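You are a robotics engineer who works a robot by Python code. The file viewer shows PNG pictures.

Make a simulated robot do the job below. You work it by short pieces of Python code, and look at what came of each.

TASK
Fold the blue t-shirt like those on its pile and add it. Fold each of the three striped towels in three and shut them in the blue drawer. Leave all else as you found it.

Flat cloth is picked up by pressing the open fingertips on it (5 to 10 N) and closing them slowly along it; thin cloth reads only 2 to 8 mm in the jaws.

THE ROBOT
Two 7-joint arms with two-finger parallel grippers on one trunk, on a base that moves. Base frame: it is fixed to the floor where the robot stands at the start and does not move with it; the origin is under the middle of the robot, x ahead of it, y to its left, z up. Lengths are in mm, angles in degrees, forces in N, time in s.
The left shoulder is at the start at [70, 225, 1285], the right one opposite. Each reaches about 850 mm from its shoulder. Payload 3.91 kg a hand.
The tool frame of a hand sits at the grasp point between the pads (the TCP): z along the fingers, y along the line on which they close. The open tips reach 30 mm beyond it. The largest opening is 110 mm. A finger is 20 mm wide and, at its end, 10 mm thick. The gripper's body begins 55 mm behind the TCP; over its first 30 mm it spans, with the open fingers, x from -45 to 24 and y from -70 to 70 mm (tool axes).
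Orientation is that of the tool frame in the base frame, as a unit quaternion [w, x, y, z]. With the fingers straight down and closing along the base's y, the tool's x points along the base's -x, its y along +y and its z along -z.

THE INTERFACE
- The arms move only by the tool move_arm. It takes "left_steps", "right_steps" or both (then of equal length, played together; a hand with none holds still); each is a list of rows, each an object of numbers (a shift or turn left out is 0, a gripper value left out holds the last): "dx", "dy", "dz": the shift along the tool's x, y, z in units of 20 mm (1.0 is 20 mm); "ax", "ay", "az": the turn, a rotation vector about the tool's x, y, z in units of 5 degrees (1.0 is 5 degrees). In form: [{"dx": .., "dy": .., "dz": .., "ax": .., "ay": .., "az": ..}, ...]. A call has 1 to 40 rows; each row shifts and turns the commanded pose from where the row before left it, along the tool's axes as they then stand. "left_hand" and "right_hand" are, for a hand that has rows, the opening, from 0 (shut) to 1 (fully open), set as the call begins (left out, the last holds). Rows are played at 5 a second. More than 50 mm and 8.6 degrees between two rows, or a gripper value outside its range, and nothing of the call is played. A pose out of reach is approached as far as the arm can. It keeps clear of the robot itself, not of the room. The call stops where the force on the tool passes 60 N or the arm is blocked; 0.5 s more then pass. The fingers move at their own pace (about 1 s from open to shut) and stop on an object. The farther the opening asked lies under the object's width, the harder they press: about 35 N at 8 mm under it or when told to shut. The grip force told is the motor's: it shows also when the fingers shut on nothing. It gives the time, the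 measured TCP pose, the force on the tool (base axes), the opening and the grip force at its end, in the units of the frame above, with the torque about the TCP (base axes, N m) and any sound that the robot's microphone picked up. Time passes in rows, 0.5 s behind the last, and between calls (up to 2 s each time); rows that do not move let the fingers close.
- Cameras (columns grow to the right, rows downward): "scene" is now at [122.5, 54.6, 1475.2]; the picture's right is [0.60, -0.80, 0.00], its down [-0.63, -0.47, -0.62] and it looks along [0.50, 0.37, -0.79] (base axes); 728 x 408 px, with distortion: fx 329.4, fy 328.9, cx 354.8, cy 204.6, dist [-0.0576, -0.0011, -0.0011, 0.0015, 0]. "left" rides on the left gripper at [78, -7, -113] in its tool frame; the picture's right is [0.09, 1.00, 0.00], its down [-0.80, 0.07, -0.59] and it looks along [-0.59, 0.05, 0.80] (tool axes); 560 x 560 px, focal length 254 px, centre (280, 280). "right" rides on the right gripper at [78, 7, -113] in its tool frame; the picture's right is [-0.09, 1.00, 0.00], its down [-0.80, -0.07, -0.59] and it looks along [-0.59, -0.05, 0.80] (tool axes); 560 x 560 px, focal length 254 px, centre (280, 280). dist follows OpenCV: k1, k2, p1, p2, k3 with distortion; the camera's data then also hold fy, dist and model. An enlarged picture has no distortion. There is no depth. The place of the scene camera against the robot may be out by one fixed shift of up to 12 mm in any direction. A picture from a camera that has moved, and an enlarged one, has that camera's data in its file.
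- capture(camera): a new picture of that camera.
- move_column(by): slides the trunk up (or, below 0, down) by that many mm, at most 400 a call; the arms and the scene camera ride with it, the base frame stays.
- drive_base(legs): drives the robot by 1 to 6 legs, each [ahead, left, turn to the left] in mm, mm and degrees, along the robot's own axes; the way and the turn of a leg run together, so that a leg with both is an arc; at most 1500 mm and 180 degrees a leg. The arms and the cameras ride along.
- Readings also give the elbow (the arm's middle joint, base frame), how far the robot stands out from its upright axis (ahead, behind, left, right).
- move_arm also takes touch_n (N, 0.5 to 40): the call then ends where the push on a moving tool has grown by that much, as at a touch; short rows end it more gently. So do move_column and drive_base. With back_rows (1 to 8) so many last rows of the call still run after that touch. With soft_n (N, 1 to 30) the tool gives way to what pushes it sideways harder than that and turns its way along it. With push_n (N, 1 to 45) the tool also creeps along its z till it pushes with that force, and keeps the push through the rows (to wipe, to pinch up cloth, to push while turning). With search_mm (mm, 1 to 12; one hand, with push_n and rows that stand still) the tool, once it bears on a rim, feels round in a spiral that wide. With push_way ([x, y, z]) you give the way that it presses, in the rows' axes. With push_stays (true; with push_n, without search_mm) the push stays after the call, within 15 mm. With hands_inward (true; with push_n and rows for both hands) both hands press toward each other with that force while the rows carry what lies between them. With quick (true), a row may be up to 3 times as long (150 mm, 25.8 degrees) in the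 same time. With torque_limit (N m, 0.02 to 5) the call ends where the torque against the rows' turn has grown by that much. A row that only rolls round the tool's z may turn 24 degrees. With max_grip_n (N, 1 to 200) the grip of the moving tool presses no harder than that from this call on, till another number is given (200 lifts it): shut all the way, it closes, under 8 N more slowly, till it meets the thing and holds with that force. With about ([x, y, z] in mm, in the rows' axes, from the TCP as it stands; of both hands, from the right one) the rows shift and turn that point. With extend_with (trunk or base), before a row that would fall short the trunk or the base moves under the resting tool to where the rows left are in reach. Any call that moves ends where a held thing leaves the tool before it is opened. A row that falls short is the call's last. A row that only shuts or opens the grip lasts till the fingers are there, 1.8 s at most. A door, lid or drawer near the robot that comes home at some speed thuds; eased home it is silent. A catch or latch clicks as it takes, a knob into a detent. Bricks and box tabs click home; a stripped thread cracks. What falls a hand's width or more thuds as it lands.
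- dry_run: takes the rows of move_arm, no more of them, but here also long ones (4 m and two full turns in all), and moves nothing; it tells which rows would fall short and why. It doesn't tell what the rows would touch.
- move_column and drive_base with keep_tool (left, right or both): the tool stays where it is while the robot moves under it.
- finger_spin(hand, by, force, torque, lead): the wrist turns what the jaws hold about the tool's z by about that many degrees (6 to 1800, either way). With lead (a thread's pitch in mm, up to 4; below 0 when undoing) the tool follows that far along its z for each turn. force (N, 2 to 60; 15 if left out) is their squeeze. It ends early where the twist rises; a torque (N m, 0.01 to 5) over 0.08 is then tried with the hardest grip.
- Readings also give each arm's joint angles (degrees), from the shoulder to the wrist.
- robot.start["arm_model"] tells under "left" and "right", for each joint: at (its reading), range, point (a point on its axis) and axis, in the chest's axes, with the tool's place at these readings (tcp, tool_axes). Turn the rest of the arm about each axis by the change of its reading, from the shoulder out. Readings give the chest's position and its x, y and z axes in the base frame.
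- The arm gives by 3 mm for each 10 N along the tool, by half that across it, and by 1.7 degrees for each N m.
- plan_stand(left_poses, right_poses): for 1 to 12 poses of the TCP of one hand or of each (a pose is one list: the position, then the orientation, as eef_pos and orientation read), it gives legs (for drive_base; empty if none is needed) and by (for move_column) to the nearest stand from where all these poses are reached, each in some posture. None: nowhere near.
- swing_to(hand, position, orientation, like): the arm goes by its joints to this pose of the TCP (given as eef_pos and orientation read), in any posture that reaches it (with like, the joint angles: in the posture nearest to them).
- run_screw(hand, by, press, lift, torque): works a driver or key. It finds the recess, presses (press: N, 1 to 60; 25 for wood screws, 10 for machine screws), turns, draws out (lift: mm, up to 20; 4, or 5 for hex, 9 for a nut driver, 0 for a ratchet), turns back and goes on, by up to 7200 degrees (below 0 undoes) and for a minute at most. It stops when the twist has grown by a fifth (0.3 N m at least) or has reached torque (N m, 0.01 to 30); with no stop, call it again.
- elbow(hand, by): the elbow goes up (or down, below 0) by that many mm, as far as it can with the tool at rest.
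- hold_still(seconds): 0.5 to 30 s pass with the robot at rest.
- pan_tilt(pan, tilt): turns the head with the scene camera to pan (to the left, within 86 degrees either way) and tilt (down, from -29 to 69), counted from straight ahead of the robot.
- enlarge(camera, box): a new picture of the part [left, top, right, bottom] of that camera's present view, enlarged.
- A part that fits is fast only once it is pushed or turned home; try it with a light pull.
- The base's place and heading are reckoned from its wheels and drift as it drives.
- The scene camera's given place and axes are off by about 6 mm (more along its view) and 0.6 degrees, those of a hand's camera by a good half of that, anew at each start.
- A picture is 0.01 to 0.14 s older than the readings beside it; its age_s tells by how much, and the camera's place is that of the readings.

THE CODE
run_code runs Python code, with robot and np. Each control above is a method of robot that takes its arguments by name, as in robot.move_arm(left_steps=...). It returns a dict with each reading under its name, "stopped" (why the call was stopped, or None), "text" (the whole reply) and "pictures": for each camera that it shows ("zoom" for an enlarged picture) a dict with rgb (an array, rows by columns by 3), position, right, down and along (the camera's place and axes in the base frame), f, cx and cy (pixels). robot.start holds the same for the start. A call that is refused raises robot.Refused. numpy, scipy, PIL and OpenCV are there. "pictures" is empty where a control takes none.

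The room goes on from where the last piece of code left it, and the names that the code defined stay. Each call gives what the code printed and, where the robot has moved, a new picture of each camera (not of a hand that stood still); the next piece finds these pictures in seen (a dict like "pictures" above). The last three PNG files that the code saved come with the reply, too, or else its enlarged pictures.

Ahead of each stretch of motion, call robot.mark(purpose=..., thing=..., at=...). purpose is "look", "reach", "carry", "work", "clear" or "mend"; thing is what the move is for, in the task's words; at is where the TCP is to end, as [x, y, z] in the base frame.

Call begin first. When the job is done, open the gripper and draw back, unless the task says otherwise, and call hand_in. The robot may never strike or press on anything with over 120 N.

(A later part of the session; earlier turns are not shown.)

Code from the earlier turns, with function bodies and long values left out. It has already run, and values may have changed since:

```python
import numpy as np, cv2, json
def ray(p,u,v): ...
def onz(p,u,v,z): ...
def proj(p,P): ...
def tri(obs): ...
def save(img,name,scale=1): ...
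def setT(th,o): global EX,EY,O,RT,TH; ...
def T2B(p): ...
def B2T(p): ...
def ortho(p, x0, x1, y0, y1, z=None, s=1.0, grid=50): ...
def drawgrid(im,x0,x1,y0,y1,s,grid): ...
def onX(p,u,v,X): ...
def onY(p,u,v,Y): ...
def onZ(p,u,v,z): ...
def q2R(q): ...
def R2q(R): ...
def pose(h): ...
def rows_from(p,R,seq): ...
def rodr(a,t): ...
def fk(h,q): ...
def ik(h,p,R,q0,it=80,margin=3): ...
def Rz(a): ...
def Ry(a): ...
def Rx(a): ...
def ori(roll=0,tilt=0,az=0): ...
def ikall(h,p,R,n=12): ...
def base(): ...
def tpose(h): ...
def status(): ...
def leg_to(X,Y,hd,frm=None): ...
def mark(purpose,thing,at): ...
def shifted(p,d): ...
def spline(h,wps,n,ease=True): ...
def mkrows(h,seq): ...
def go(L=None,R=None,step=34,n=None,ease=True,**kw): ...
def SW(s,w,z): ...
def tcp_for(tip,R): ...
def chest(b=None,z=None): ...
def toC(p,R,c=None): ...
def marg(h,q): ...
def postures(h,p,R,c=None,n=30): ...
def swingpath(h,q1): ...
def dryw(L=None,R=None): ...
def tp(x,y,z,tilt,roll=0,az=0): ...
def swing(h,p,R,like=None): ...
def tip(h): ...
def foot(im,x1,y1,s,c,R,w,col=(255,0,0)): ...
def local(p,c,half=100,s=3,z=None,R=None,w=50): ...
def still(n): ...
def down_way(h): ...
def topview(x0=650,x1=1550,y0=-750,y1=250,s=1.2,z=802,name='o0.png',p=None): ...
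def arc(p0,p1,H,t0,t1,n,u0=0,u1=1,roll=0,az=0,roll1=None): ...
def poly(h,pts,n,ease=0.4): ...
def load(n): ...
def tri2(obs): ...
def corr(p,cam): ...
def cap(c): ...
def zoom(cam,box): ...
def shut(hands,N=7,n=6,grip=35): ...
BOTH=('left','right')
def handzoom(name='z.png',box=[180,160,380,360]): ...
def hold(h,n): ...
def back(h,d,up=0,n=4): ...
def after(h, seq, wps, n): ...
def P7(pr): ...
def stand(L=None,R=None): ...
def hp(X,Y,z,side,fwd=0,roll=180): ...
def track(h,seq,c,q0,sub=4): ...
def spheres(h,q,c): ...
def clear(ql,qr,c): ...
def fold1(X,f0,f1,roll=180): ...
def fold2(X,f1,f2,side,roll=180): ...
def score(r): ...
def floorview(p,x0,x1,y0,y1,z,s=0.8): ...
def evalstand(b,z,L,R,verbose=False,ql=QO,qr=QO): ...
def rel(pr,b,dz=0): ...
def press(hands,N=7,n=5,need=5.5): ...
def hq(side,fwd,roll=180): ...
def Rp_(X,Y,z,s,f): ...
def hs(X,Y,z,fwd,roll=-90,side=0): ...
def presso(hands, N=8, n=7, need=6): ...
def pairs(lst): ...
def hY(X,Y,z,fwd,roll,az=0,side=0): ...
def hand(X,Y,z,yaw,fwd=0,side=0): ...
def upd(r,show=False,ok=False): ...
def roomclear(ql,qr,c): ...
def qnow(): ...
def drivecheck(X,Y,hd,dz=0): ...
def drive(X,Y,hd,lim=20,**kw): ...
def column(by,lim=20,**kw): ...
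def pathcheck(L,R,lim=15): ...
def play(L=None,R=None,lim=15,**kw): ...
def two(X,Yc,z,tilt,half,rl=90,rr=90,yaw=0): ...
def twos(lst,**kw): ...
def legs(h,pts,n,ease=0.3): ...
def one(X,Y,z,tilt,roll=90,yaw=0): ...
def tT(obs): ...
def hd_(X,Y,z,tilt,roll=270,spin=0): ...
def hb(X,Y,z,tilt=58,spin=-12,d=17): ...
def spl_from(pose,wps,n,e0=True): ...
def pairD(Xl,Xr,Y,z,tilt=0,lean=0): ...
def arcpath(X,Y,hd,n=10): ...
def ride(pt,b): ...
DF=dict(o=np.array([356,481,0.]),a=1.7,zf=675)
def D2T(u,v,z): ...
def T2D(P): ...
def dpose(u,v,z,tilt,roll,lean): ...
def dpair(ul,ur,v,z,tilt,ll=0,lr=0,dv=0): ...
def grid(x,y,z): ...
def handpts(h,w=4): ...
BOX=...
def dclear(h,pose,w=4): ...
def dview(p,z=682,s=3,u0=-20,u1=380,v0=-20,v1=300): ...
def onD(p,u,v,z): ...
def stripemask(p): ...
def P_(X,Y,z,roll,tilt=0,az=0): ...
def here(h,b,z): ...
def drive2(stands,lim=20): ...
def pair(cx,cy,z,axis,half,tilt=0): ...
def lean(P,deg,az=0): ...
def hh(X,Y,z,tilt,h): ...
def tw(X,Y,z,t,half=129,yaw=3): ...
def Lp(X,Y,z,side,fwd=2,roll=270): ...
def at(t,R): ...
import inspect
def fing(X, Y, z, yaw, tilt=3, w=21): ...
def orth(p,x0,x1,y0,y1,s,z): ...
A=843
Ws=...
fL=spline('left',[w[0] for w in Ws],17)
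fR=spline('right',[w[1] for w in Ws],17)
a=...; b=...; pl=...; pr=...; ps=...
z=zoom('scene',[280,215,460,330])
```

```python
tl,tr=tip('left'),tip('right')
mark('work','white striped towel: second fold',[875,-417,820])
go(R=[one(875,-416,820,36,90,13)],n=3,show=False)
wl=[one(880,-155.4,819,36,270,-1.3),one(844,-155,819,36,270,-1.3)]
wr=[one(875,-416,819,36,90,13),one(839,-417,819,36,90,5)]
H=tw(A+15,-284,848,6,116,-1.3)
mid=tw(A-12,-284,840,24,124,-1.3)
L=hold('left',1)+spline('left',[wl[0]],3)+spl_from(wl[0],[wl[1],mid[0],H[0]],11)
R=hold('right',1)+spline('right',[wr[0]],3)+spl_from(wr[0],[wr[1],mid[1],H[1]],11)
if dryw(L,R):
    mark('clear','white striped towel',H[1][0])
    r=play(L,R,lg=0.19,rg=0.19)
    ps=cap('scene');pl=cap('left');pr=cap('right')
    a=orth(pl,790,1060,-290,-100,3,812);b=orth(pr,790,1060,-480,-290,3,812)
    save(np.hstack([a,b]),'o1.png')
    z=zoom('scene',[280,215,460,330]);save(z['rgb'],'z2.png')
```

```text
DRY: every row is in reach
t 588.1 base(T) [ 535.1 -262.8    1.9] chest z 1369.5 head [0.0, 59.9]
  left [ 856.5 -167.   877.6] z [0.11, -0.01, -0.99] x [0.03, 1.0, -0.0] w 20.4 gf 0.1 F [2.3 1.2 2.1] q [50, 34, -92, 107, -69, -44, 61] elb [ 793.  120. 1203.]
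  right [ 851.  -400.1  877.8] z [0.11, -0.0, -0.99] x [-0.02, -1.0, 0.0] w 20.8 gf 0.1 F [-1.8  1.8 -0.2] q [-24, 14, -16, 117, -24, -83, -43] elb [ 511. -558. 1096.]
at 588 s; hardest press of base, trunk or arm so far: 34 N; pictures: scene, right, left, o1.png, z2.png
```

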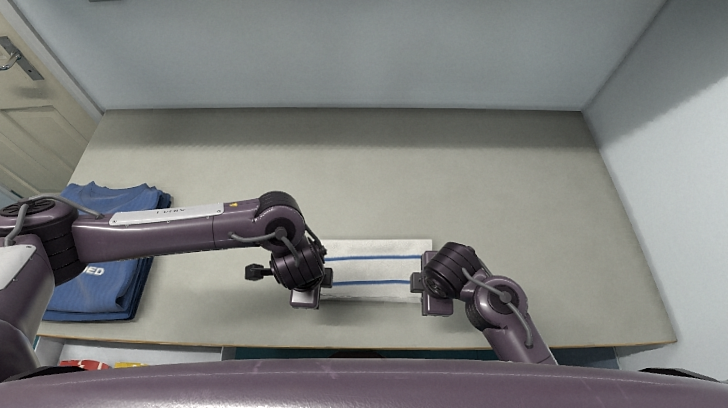

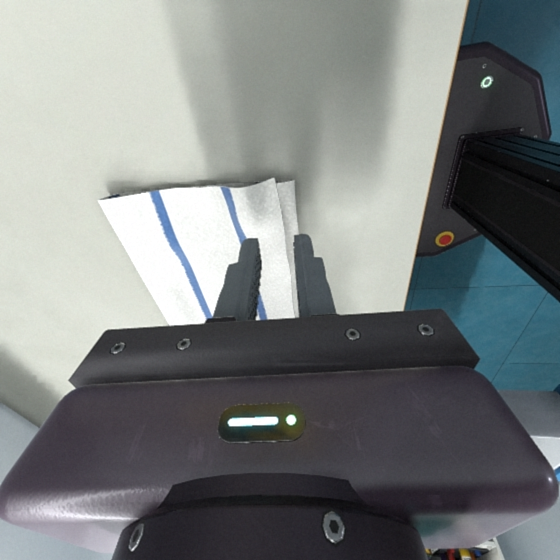

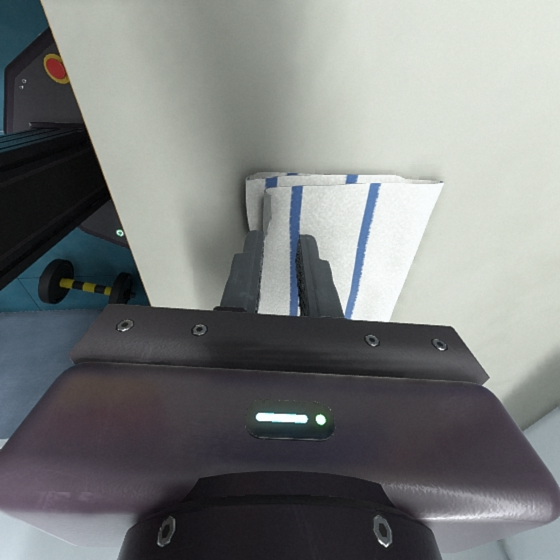

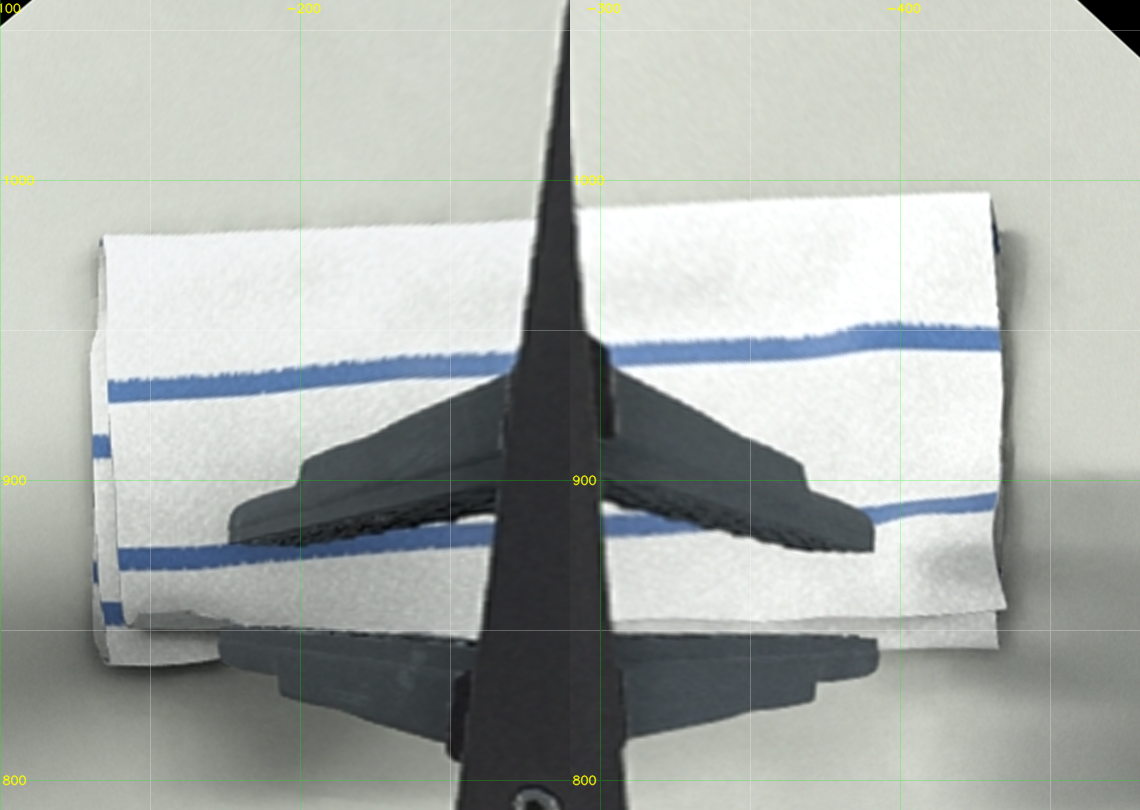

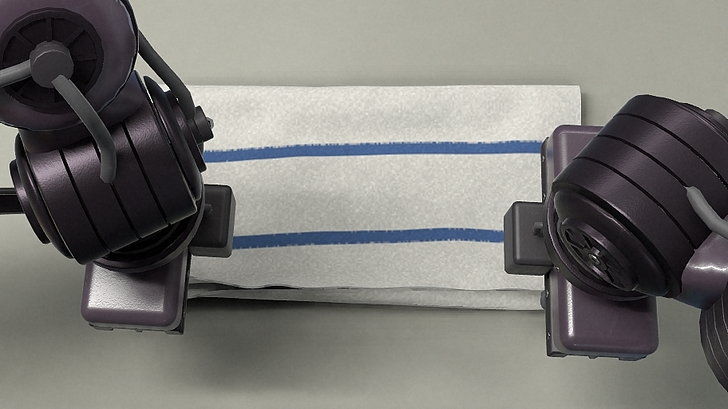

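```python
yaw=1.5
G=tw(859.5,-282,809,3.5,116,yaw)
M=tw(858,-283,835,4,116,yaw)
mark('reach','white striped towel',G[1][0])
L=spline('left',[M[0],G[0]],6);R=spline('right',[M[1],G[1]],6)
L=hold('left',1)+L;R=hold('right',1)+R
r=play(L,R,lg=0.42,rg=0.42)
print(tip('left'),tip('right'))
pl=cap('left');pr=cap('right')
save(np.hstack([local(pl,(870,-170),70,5,805),local(pr,(870,-395),70,5,805)]),'o1.png')
```

```text
t 590.6 base(T) [ 535.1 -262.8    1.9] chest z 1369.4 head [0.0, 59.9]
  left [ 855.1 -166.1  838.3] z [0.05, 0.01, -1.0] x [-0.03, 1.0, 0.01] w 46.4 gf 0.0 F [0.7 0.3 2.3] q [47, 32, -93, 99, -64, -42, 58] elb [ 788.  110. 1188.]
  right [ 860.8 -398.4  838.4] z [0.07, 0.0, -1.0] x [0.03, -1.0, -0.0] w 45.9 gf 0.1 F [-1.8 -0.7  1.6] q [-21, 12, -16, 107, -25, -80, -46] elb [ 529. -549. 1087.]
[ 856.7 -165.9  808.3] [ 862.7 -398.2  808.5]
at 591 s; hardest press of base, trunk or arm so far: 34 N; pictures: scene, right, left, o1.png
```

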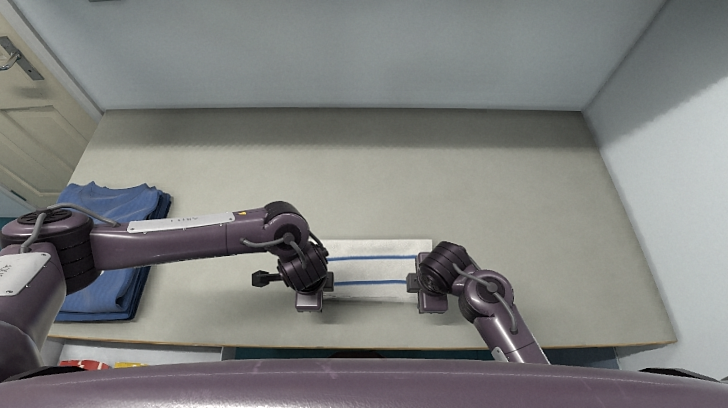

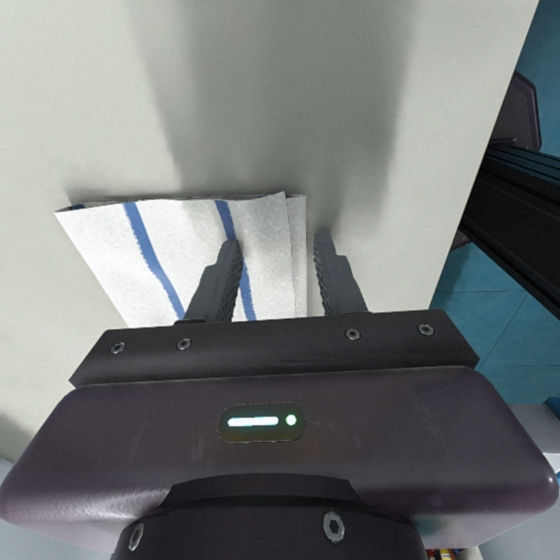

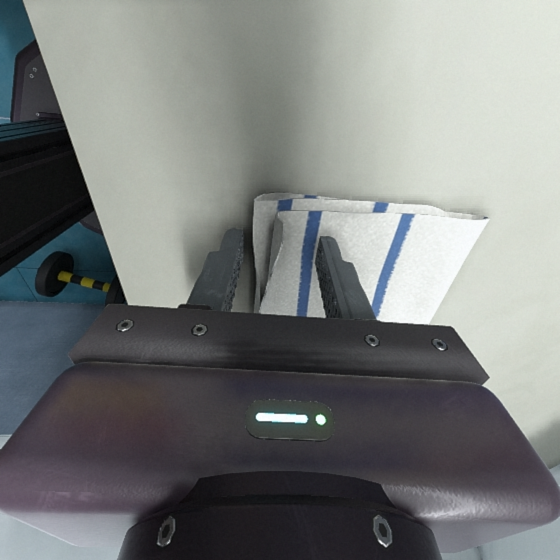

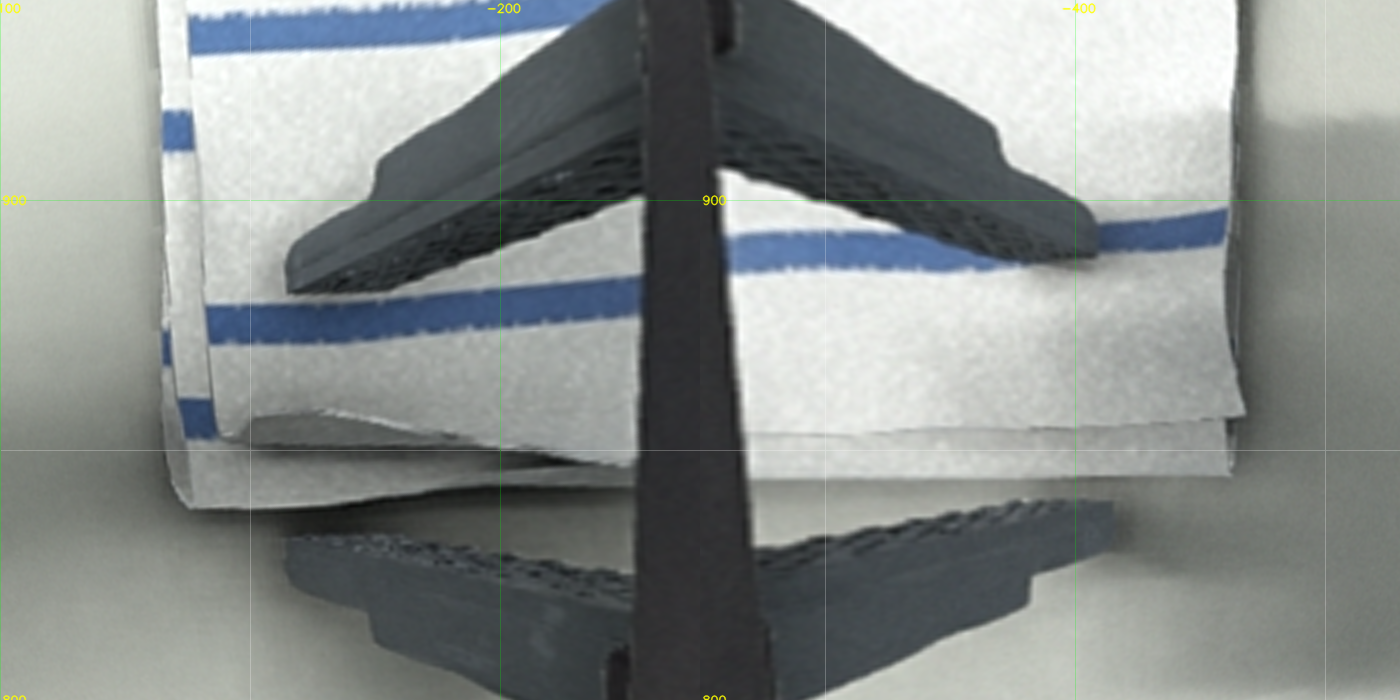

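```python
press(BOTH,8,5,6)
shut(BOTH,7,6,45)
handzoom('z.png',[160,140,400,380])
```

```text
press [2.1, 1.6] [array([ 856.8, -166. ,  802.9]), array([ 864.3, -397.4,  802.4])]
press [7.6, 7.8] [array([ 856.6, -166.2,  801.8]), array([ 864.2, -397.3,  802.1])]
t 595.3 base(T) [ 535.1 -262.8    1.9] chest z 1369.5 head [0.0, 59.9]
  left [ 854.5 -167.1  837.3] z [0.06, 0.01, -1.0] x [-0.03, 1.0, 0.0] w 4.8 gf 23.0 F [0.1 0.1 7.1] q [47, 32, -93, 99, -64, -42, 58] elb [ 787.  111. 1187.]
  right [ 862.8 -396.3  832.6] z [0.07, 0.0, -1.0] x [0.03, -1.0, -0.0] w 3.0 gf 34.9 F [-1.5  0.6  6.6] q [-20, 13, -17, 106, -24, -79, -45] elb [ 535. -552. 1086.]
left tip [ 856.3 -167.   807.4]
right tip [ 864.8 -396.2  802.7]
at 595 s; hardest press of base, trunk or arm so far: 34 N; pictures: scene, right, left, z.png
```

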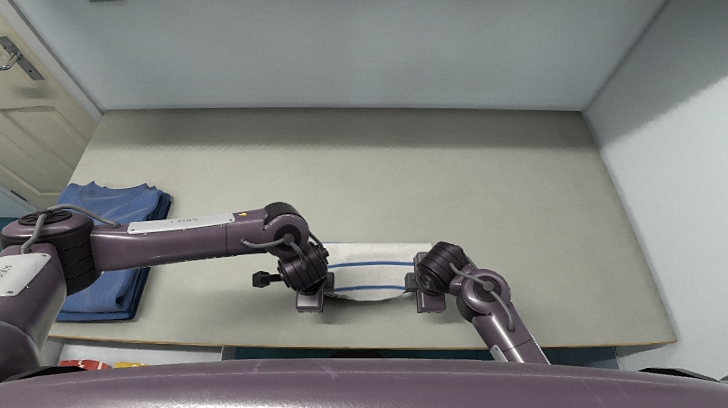

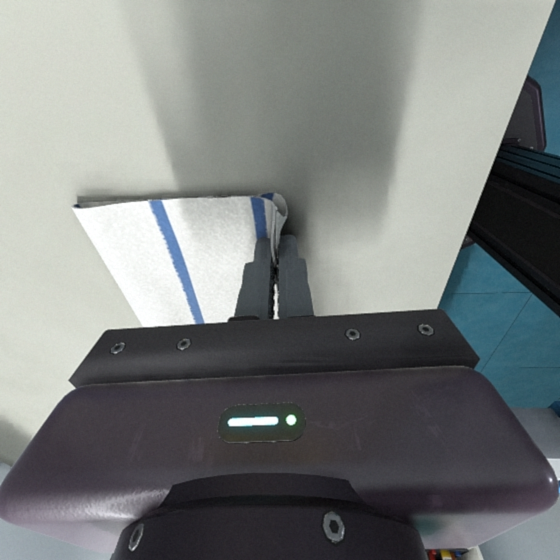

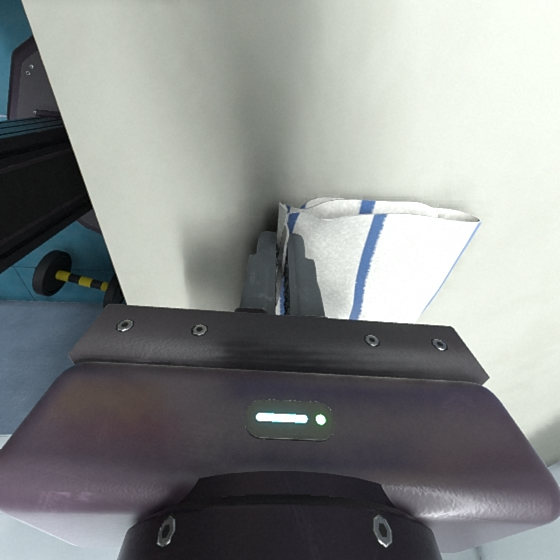

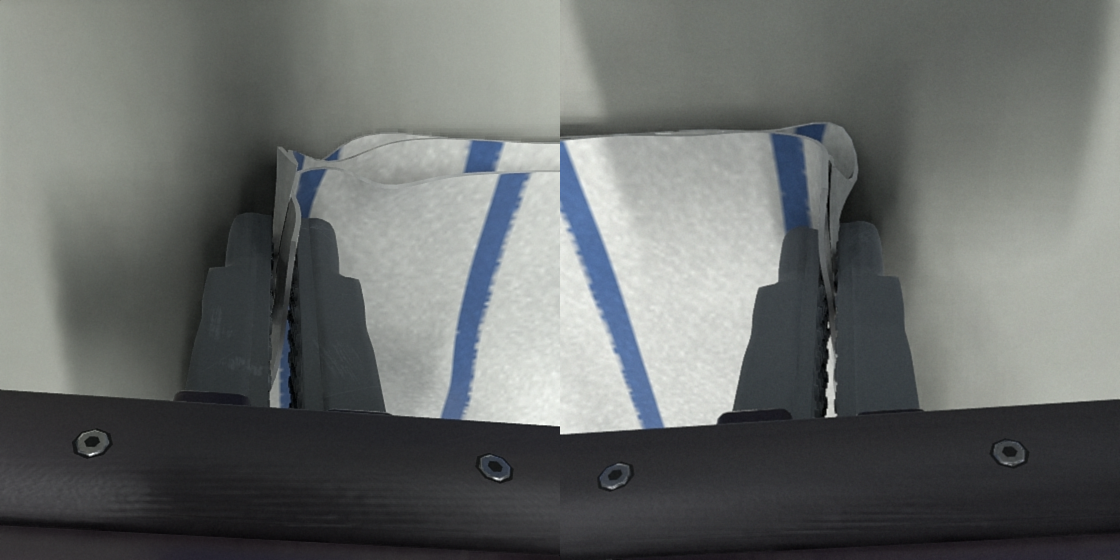

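```python
Ws=[tw(863,-282,836,22,115,1.9),tw(872,-280,885,26,116,1.9),tw(870,-272,935,16,116,1.9),tw(850,-255,962,10,116,1.9)]
L=hold('left',1)+spline('left',[w[0] for w in Ws],13);R=hold('right',1)+spline('right',[w[1] for w in Ws],13)
if dryw(L,R):
    mark('carry','white striped towel',Ws[-1][1][0])
    r=play(L,R)
    print(r['stopped'])
    handzoom('z.png',[120,60,440,380])
print(DF,BOX)
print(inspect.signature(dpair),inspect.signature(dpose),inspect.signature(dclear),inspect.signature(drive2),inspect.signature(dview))
```

```text
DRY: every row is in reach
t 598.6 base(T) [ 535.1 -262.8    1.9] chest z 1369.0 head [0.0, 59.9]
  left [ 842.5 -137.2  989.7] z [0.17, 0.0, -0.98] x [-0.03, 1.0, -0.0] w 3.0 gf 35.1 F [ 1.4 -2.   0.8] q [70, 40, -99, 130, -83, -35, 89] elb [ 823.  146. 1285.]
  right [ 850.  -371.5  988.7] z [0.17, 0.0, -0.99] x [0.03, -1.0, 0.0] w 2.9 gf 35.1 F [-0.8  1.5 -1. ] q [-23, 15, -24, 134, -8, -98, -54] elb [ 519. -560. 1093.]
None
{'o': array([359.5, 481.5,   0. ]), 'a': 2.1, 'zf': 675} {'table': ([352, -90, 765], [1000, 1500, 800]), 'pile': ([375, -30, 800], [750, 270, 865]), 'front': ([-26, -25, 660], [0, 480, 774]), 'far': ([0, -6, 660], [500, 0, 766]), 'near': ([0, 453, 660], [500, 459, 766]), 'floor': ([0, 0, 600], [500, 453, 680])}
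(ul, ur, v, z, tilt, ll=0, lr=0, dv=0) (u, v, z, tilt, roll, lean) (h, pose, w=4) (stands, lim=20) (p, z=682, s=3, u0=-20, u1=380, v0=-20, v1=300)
at 600 s; hardest press of base, trunk or arm so far: 34 N; pictures: scene, right, left, z.png
```

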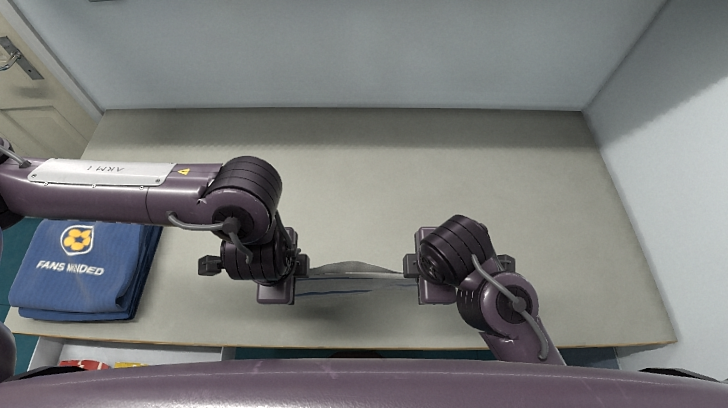

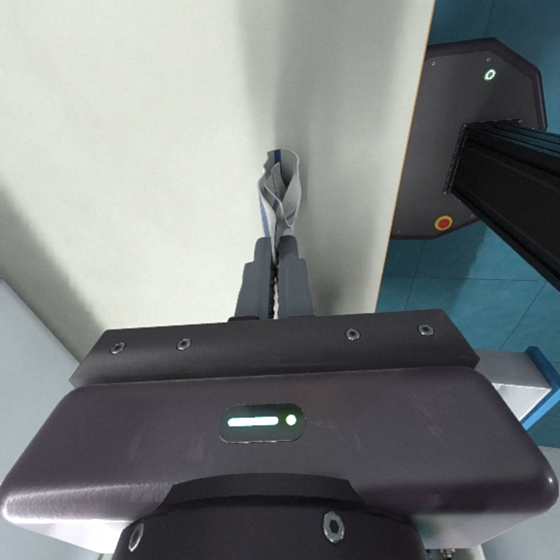

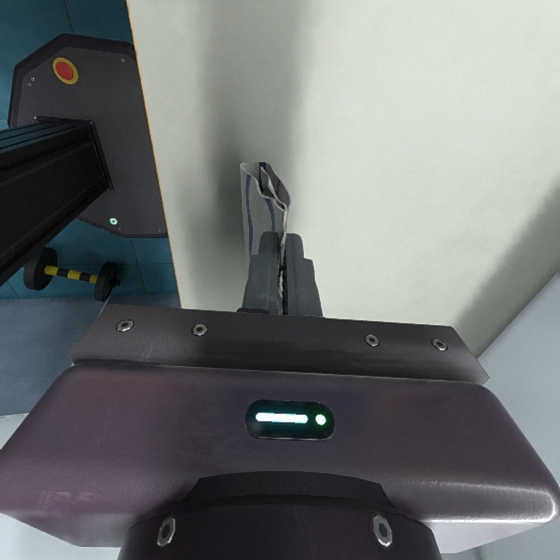

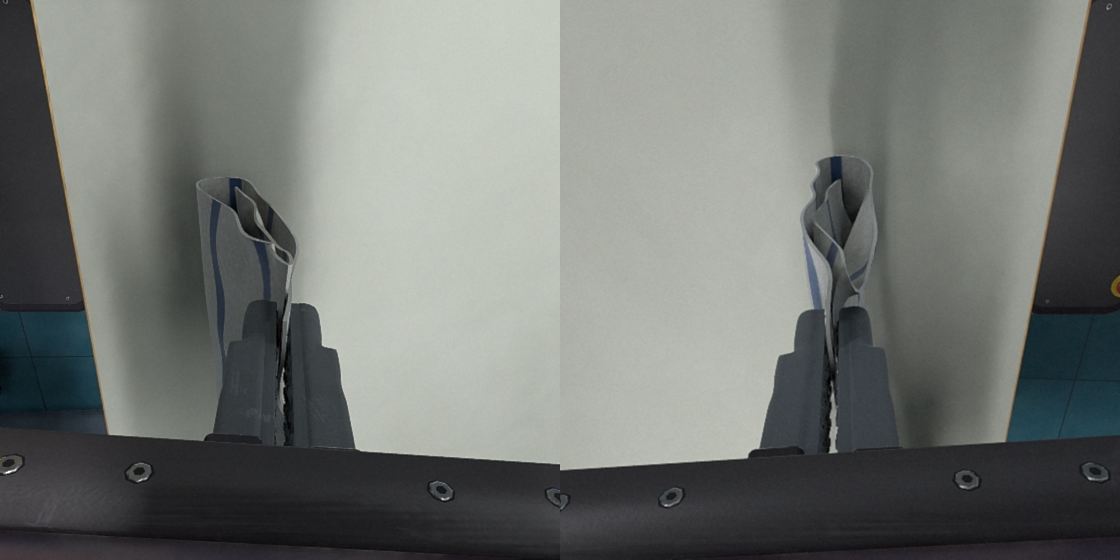

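```python
mark('carry','white striped towel',[625,232,990])
r=drive2([(510,-85,92)])
pl=cap('left');pr=cap('right');ps=cap('scene')
```

```text
clearance wall,back,shelf,mast-table,mast-drawer,base-shelves,dumbbell [350. 464. 239. 105. 153. 179. 237.]
cut short: leg 1
t 604.9 base(T) [506.  -88.6  96.2] chest z 1369.1 head [0.0, 59.9]
  left [354.2 202.1 989.5] z [-0.02, 0.17, -0.98] x [-0.99, -0.11, -0.0] w 3.0 gf 35.1 F [ 1.8  2.2 -0.1] q [70, 40, -99, 130, -83, -35, 89] elb [  73.  160. 1285.]
  right [587.1 228.8 989. ] z [-0.02, 0.17, -0.99] x [0.99, 0.11, -0.0] w 2.9 gf 35.1 F [-2.8 -1.  -0.6] q [-23, 15, -24, 134, -8, -98, -54] elb [ 801.  -85. 1093.]
at 605 s; hardest press of base, trunk or arm so far: 34 N; pictures: scene, right, left
```

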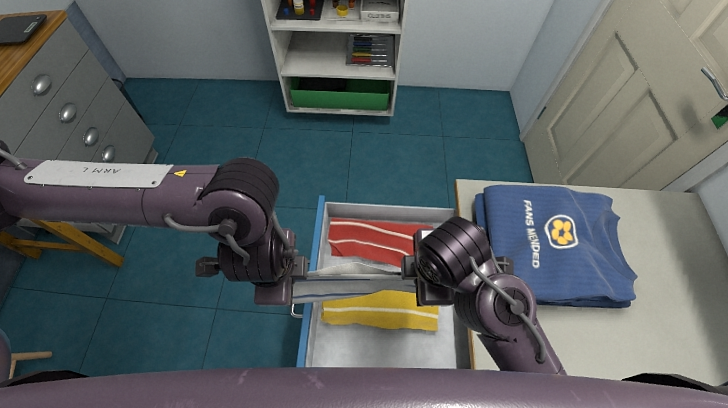

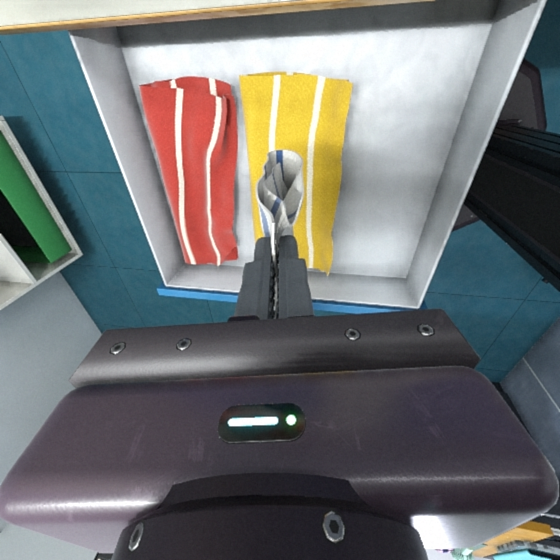

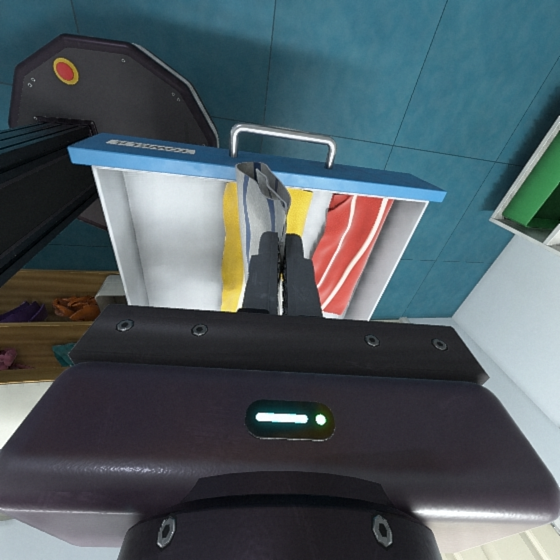

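```python
print(r['stopped'] if r else None); print(r['text'][:900] if r else None)
z=zoom('left',[50,110,460,230]);save(z['rgb'],'z.png')
z2=zoom('right',[50,0,560,330]);save(z2['rgb'],'z2.png')
for (u,v) in [(421,200),(93,166)]:
    print(onZ(pl,u,v,760))
for (u,v) in [(165,285),(418,307),(72,33),(545,5)]:
    print(onZ(pr,u,v,760))
```

```text
None
clock: 604.9
left_eef_pos: [262.1, 312.4, 989.5]
left_orientation: [-0.018, -0.231, 0.969, 0.085]
left_wrist_force: [0.9, 2.7, -0.1]
left_torque: [-0.29, -0.22, 0.0]
left_gripper_width: 3.0
left_gripper_force: 35.1
left_joint angles: [70.4, 39.9, -98.6, 129.5, -82.7, -35.3, 89.2]
left_elbow: [13.0, 175.0, 1285.0]
right_eef_pos: [471.2, 418.3, 989.0]
right_orientation: [-0.081, 0.97, 0.23, -0.02]
right_wrist_force: [-2.3, -1.9, -0.6]
right_torque: [0.18, -0.07, -0.11]
right_gripper_width: 2.9
right_gripper_force: 35.1
right_joint angles: [-22.8, 14.9, -24.2, 133.7, -8.1, -98.3, -53.9]
right_elbow: [781.0, 198.0, 1093.0]
trunk travel left (down, up): [-864.0, 76.0]
robot x, y, heading: [505.3, 92.4, 116.5]
stands out: [380.0, 260.0, 470.0, 360.0]
chest position: [505.1, 92.2, 1369.1]
chest axes: [[-0.4494, 0.8933, -0.0022], [-0.8933, -0.4494, 0.0001], [-0.0009, 0.002, 1.0]]
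head pan, tilt:
[359. 468. 760.]
[381.3  30.1 760. ]
[361.8 485.1 760. ]
[385.3  32.7 760. ]
[709.4 497.9 760. ]
[726.9  47.3 760. ]
at 605 s; hardest press of base, trunk or arm so far: 34 N; pictures: z.png, z2.png
```

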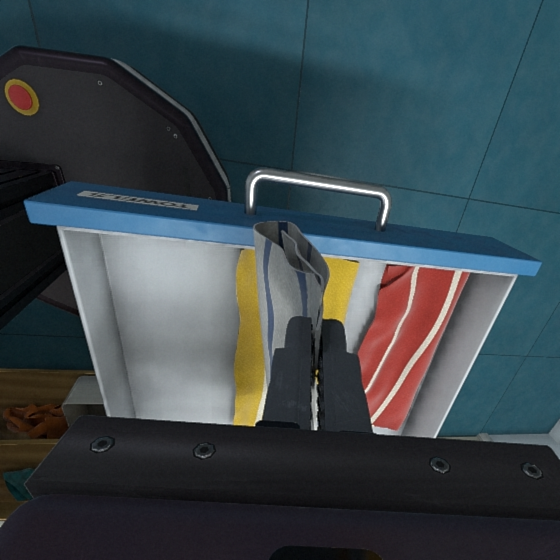

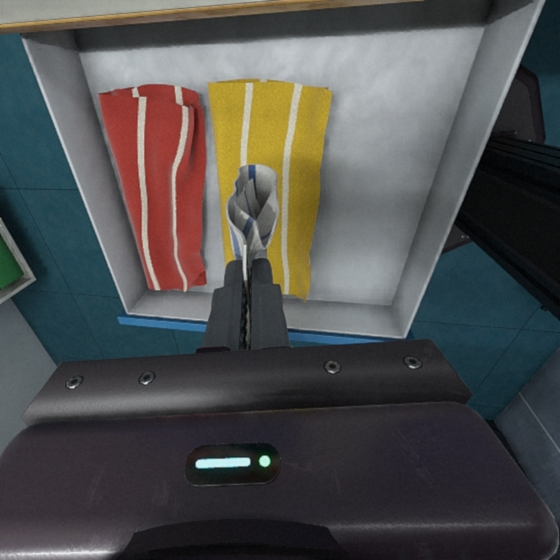

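```python
print(r['text'][880:2500])
print({k:r[k] for k in r if k not in('pictures','text') and ('cut' in k or 'short' in k or 'leg' in k or 'sound' in k)})
# rim corners
for nm,p,pts in (('right',pr,[(165,285),(418,307),(72,33),(545,3)]),('left',pl,[(421,201),(93,166)]),('scene',ps,[(326,205),(456,208)])):
    print(nm,[onZ(p,u,v,765).round(1).tolist() for u,v in pts])
z=zoom('right',[140,260,200,320]);z2=zoom('right',[390,275,450,335]);save(np.hstack([z['rgb'],z2['rgb']]),'z.png')
z3=zoom('scene',[280,180,500,380]);save(z3['rgb'],'z2.png')
```

```text
.0]]
head pan, tilt: [0.0, 59.9]
hardest press of base, trunk or arm so far: 34 N
stops so far: 3
cut short: leg 1
{'cut short': 'leg 1'}
right [[366.4, 481.0, 765.0], [389.5, 35.4, 765.0], [708.8, 493.7, 765.0], [727.2, 50.4, 765.0]]
left [[359.2, 464.5, 765.0], [379.8, 32.1, 765.0]]
scene [[363.7, 468.4, 765.0], [718.8, 498.3, 765.0]]
at 605 s; hardest press of base, trunk or arm so far: 34 N; pictures: z.png, z2.png
```

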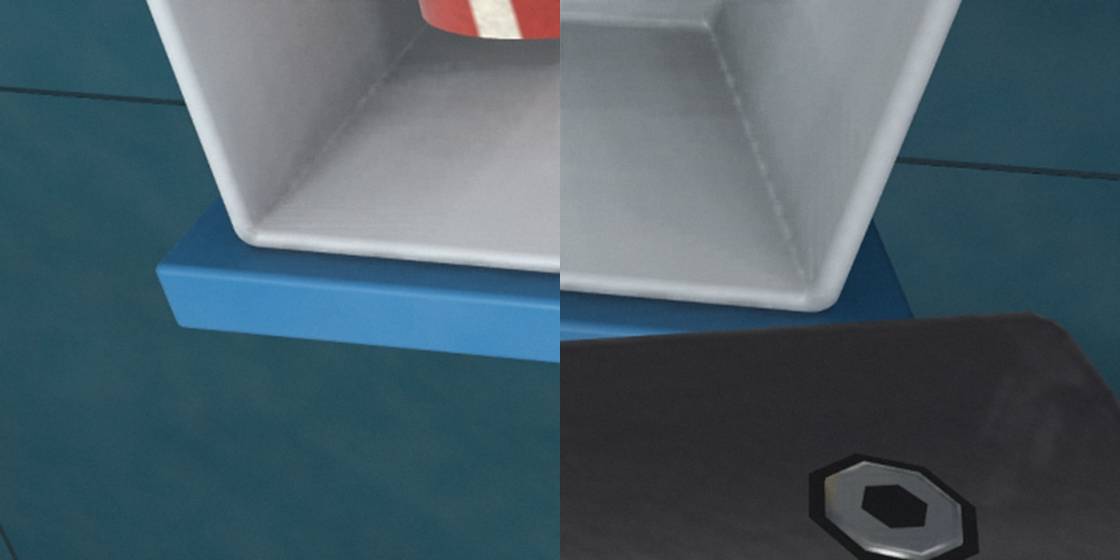

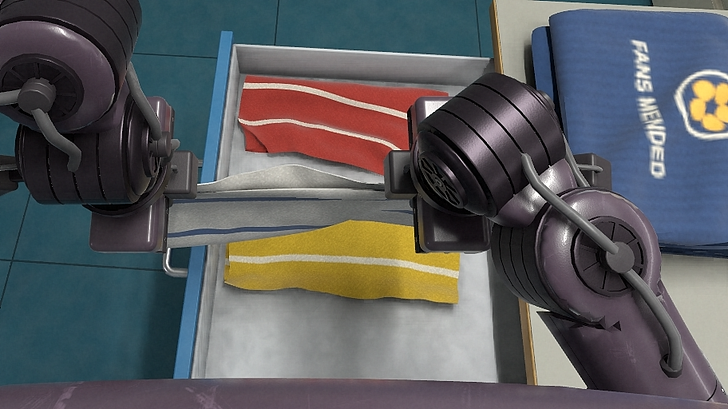

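```python
zr=760
c1=onZ(z,257,232,zr);c2=onZ(z2,252,292,zr);print(c1,c2,np.linalg.norm(c1-c2))
zl=zoom('left',[400,175,460,235]);zl2=zoom('left',[65,135,125,195]);save(np.hstack([zl['rgb'],zl2['rgb']]),'z.png')
a=np.degrees(np.arctan2(c2[0]-c1[0],c1[1]-c2[1]));print(a)
DF.update(o=np.array([c1[0],c1[1],0]),a=2.6)
A1=dview(pr,760,1.8,-40,400,-30,490);A2=dview(pr,690,1.8,-40,400,-30,490)
save(np.hstack([A1,A2]),'o1.png')
A1=dview(pl,760,1.8,-40,400,-30,490);A2=dview(ps,760,1.8,-40,400,-30,490)
save(np.hstack([A1,A2]),'o2.png')
```

```text
[363.  479.5 760. ] [386.5  34.7 760. ] 445.3879517616601
3.024039209059482
at 605 s; hardest press of base, trunk or arm so far: 34 N; pictures: z.png, o1.png, o2.png
```

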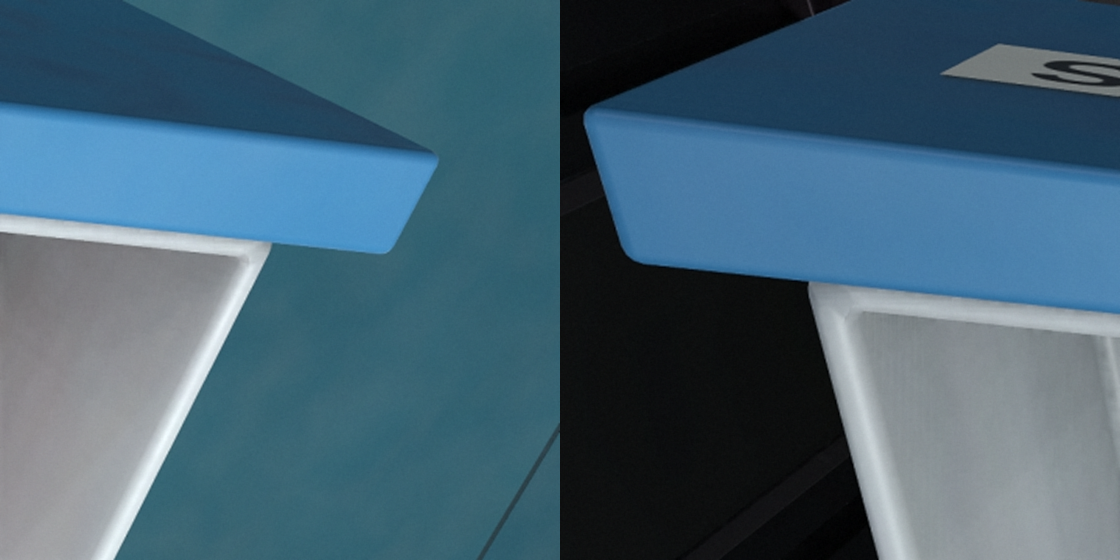

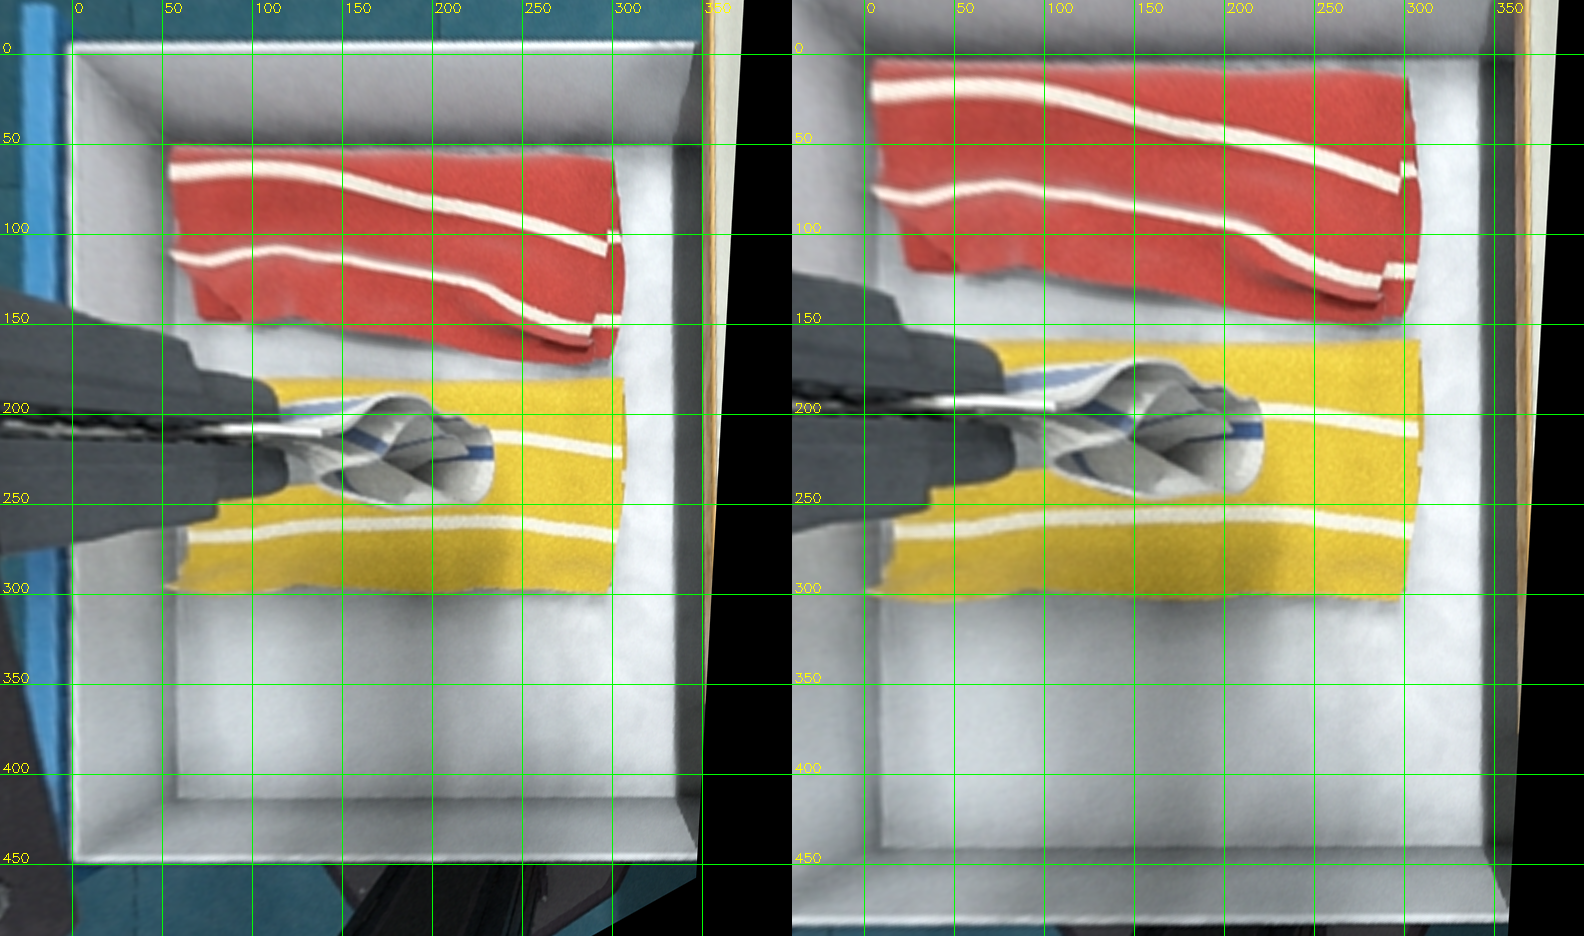

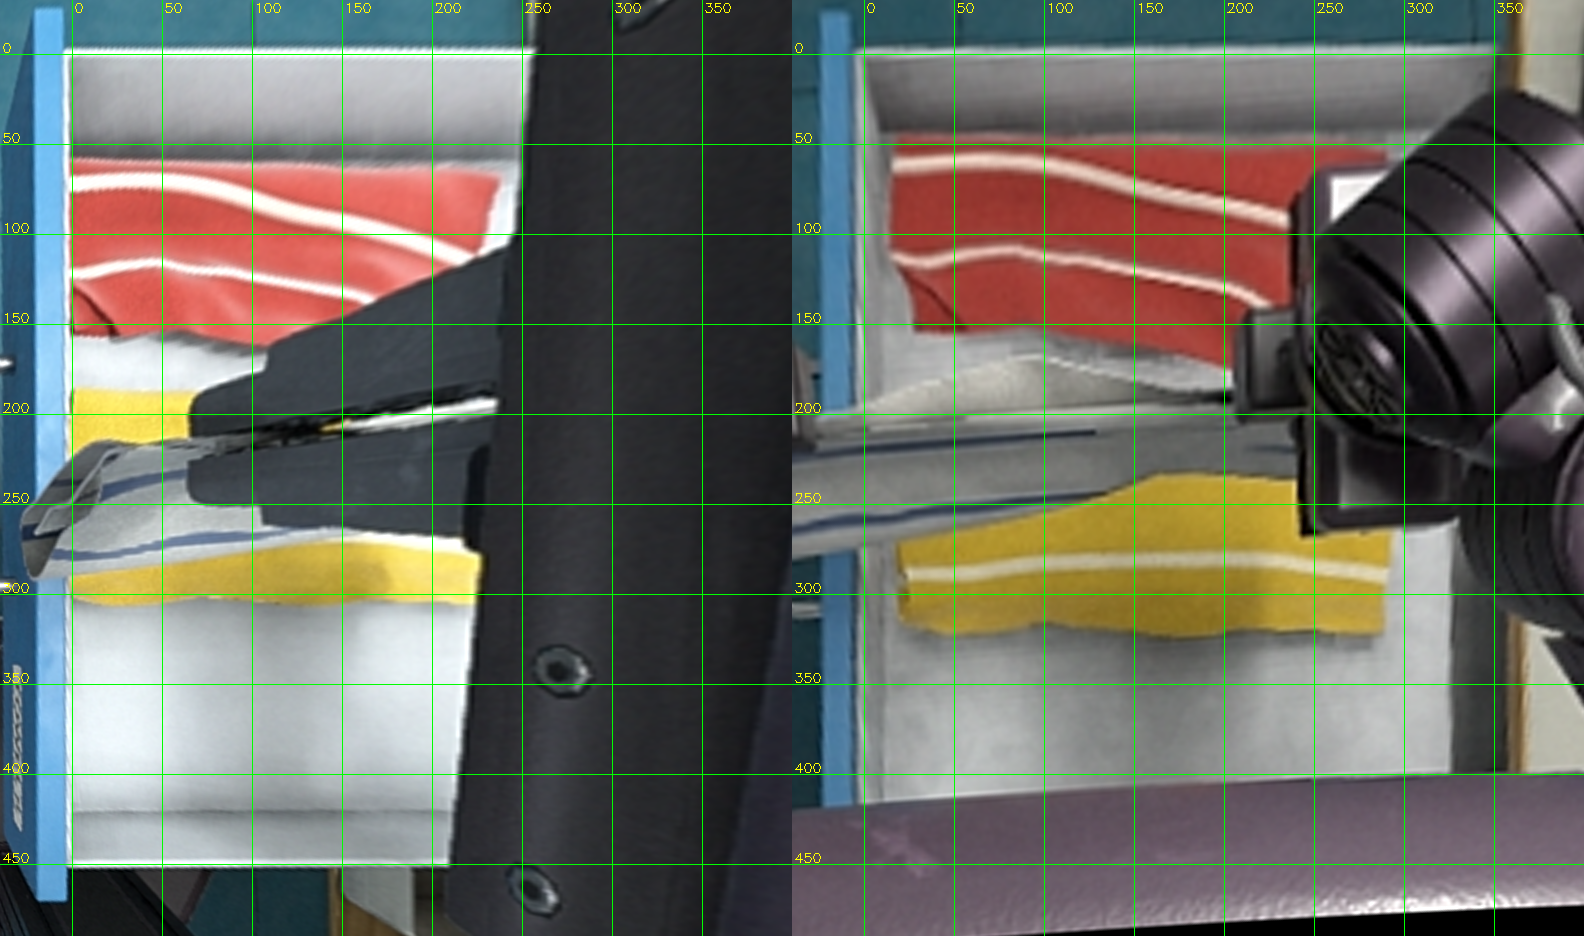

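```python
DF.update(a=2.8)
BOX['near']=([0,446,660],[500,452,766]);BOX['front']=([-26,-25,660],[0,472,774]);BOX['table']=([348,-90,765],[1000,1500,800])
# hanging length
for h,p,uv in (('left',pl,(251,163)),('right',pr,(280,151))):
    P,R=tpose(h);t=tip(h);x=R[:,0];C=B2T(np.array(p['position']))
    q=onZ(p,uv[0],uv[1],850);d=q-C;s=((t+x*35-C)@x)/(d@x);B=C+s*d
    print(h,'tip',T2D(t).round(),'B',T2D(B).round(),np.linalg.norm(B-t-x*35).round())
WP=[(170,905,10,0,0),(112,846,14,0,4),(150,820,22,0,8),(192,789,28,-2,12),(236,746,30,-3,14),(273,711,30,-4,14)]
Ws=[dpair(44,277,*w) for w in WP]
L=spline('left',[w[0] for w in Ws],24);R=spline('right',[w[1] for w in Ws],24)
for i in range(0,24,2): print(i+1,dclear('left',L[i+1]),dclear('right',R[i+1]))
for w in [(276,711,31,-4,14),(312,710,31,-4,14),(325,748,22,-2,10),(325,840,10,0,4)]:
    a,b=dpair(44,277,*w);print(w,dclear('left',a,21),dclear('right',b,21))
dryw(L,R)
```

```text
left tip [[-23. 271. 960.]] B [[-56. 287. 896.]] 65.0
right tip [[211. 256. 959.]] B [[245. 236. 830.]] 130.0
1 {} {}
3 {} {}
5 {} {}
7 {} {}
9 {} {}
11 {} {}
13 {} {}
15 {'front': 39} {}
17 {'front': 34} {}
19 {'front': 26} {}
21 {'front': 22} {'floor': 39}
23 {'front': 23, 'floor': 24} {'table': 39, 'floor': 23}
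(276, 711, 31, -4, 14) {'front': 23, 'floor': 20} {'table': 37, 'near': 39, 'floor': 18}
(312, 710, 31, -4, 14) {'front': 23, 'near': 13, 'floor': 19} {'table': 36, 'near': 13, 'floor': 17}
(325, 748, 22, -2, 10) {'front': 34, 'near': 39} {'near': 34}
(325, 840, 10, 0, 4) {} {}
DRY: every row is in reach
at 605 s; hardest press of base, trunk or arm so far: 34 N; pictures: scene
```

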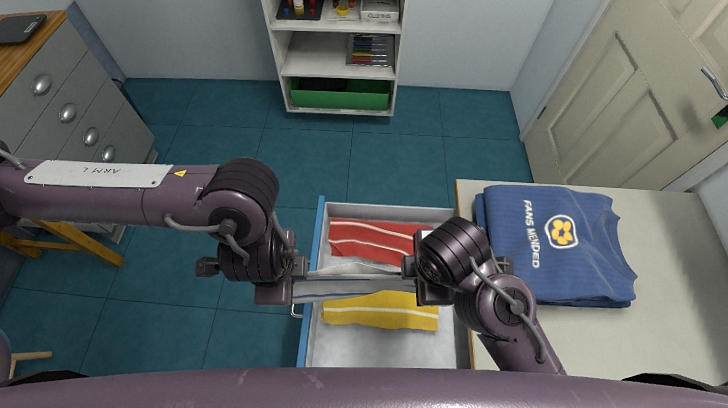

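```python
Ws=[dpair(44,277,*w) for w in [(200,925,10,0,0),(135,862,14,0,4),(128,840,16,0,5)]]
mark('carry','white striped towel',dpair(44,277,273,711,30,-4,14)[1][0])
r=go([w[0] for w in Ws],[w[1] for w in Ws],n=10)
pl=cap('left');pr=cap('right');ps=cap('scene')
z3=zoom('scene',[290,170,490,350]);save(z3['rgb'],'z2.png')
handzoom('z.png',[120,60,440,380])
print(T2D(tip('left')),T2D(tip('right')))
```

```text
t 607.8 base(T) [505.9 -88.6  96.2] chest z 1368.9 head [0.0, 59.9]
  left [414.2 346.5 868.1] z [-0.02, 0.27, -0.96] x [-1.0, -0.04, 0.0] w 3.0 gf 34.9 F [0.7 1.6 2.9] q [70, 19, -112, 88, -52, -33, 61] elb [ 166.  213. 1263.]
  right [644.6 357.5 868.2] z [0.07, 0.28, -0.96] x [1.0, 0.05, 0.08] w 2.9 gf 34.9 F [-3.1 -1.   0.8] q [-9, 16, -20, 103, -3, -76, -61] elb [ 803.  -15. 1080.]
[[ 44.6 127.1 839.3]] [[277.6 127.3 839.5]]
at 608 s; hardest press of base, trunk or arm so far: 34 N; pictures: scene, right, left, z2.png, z.png
```

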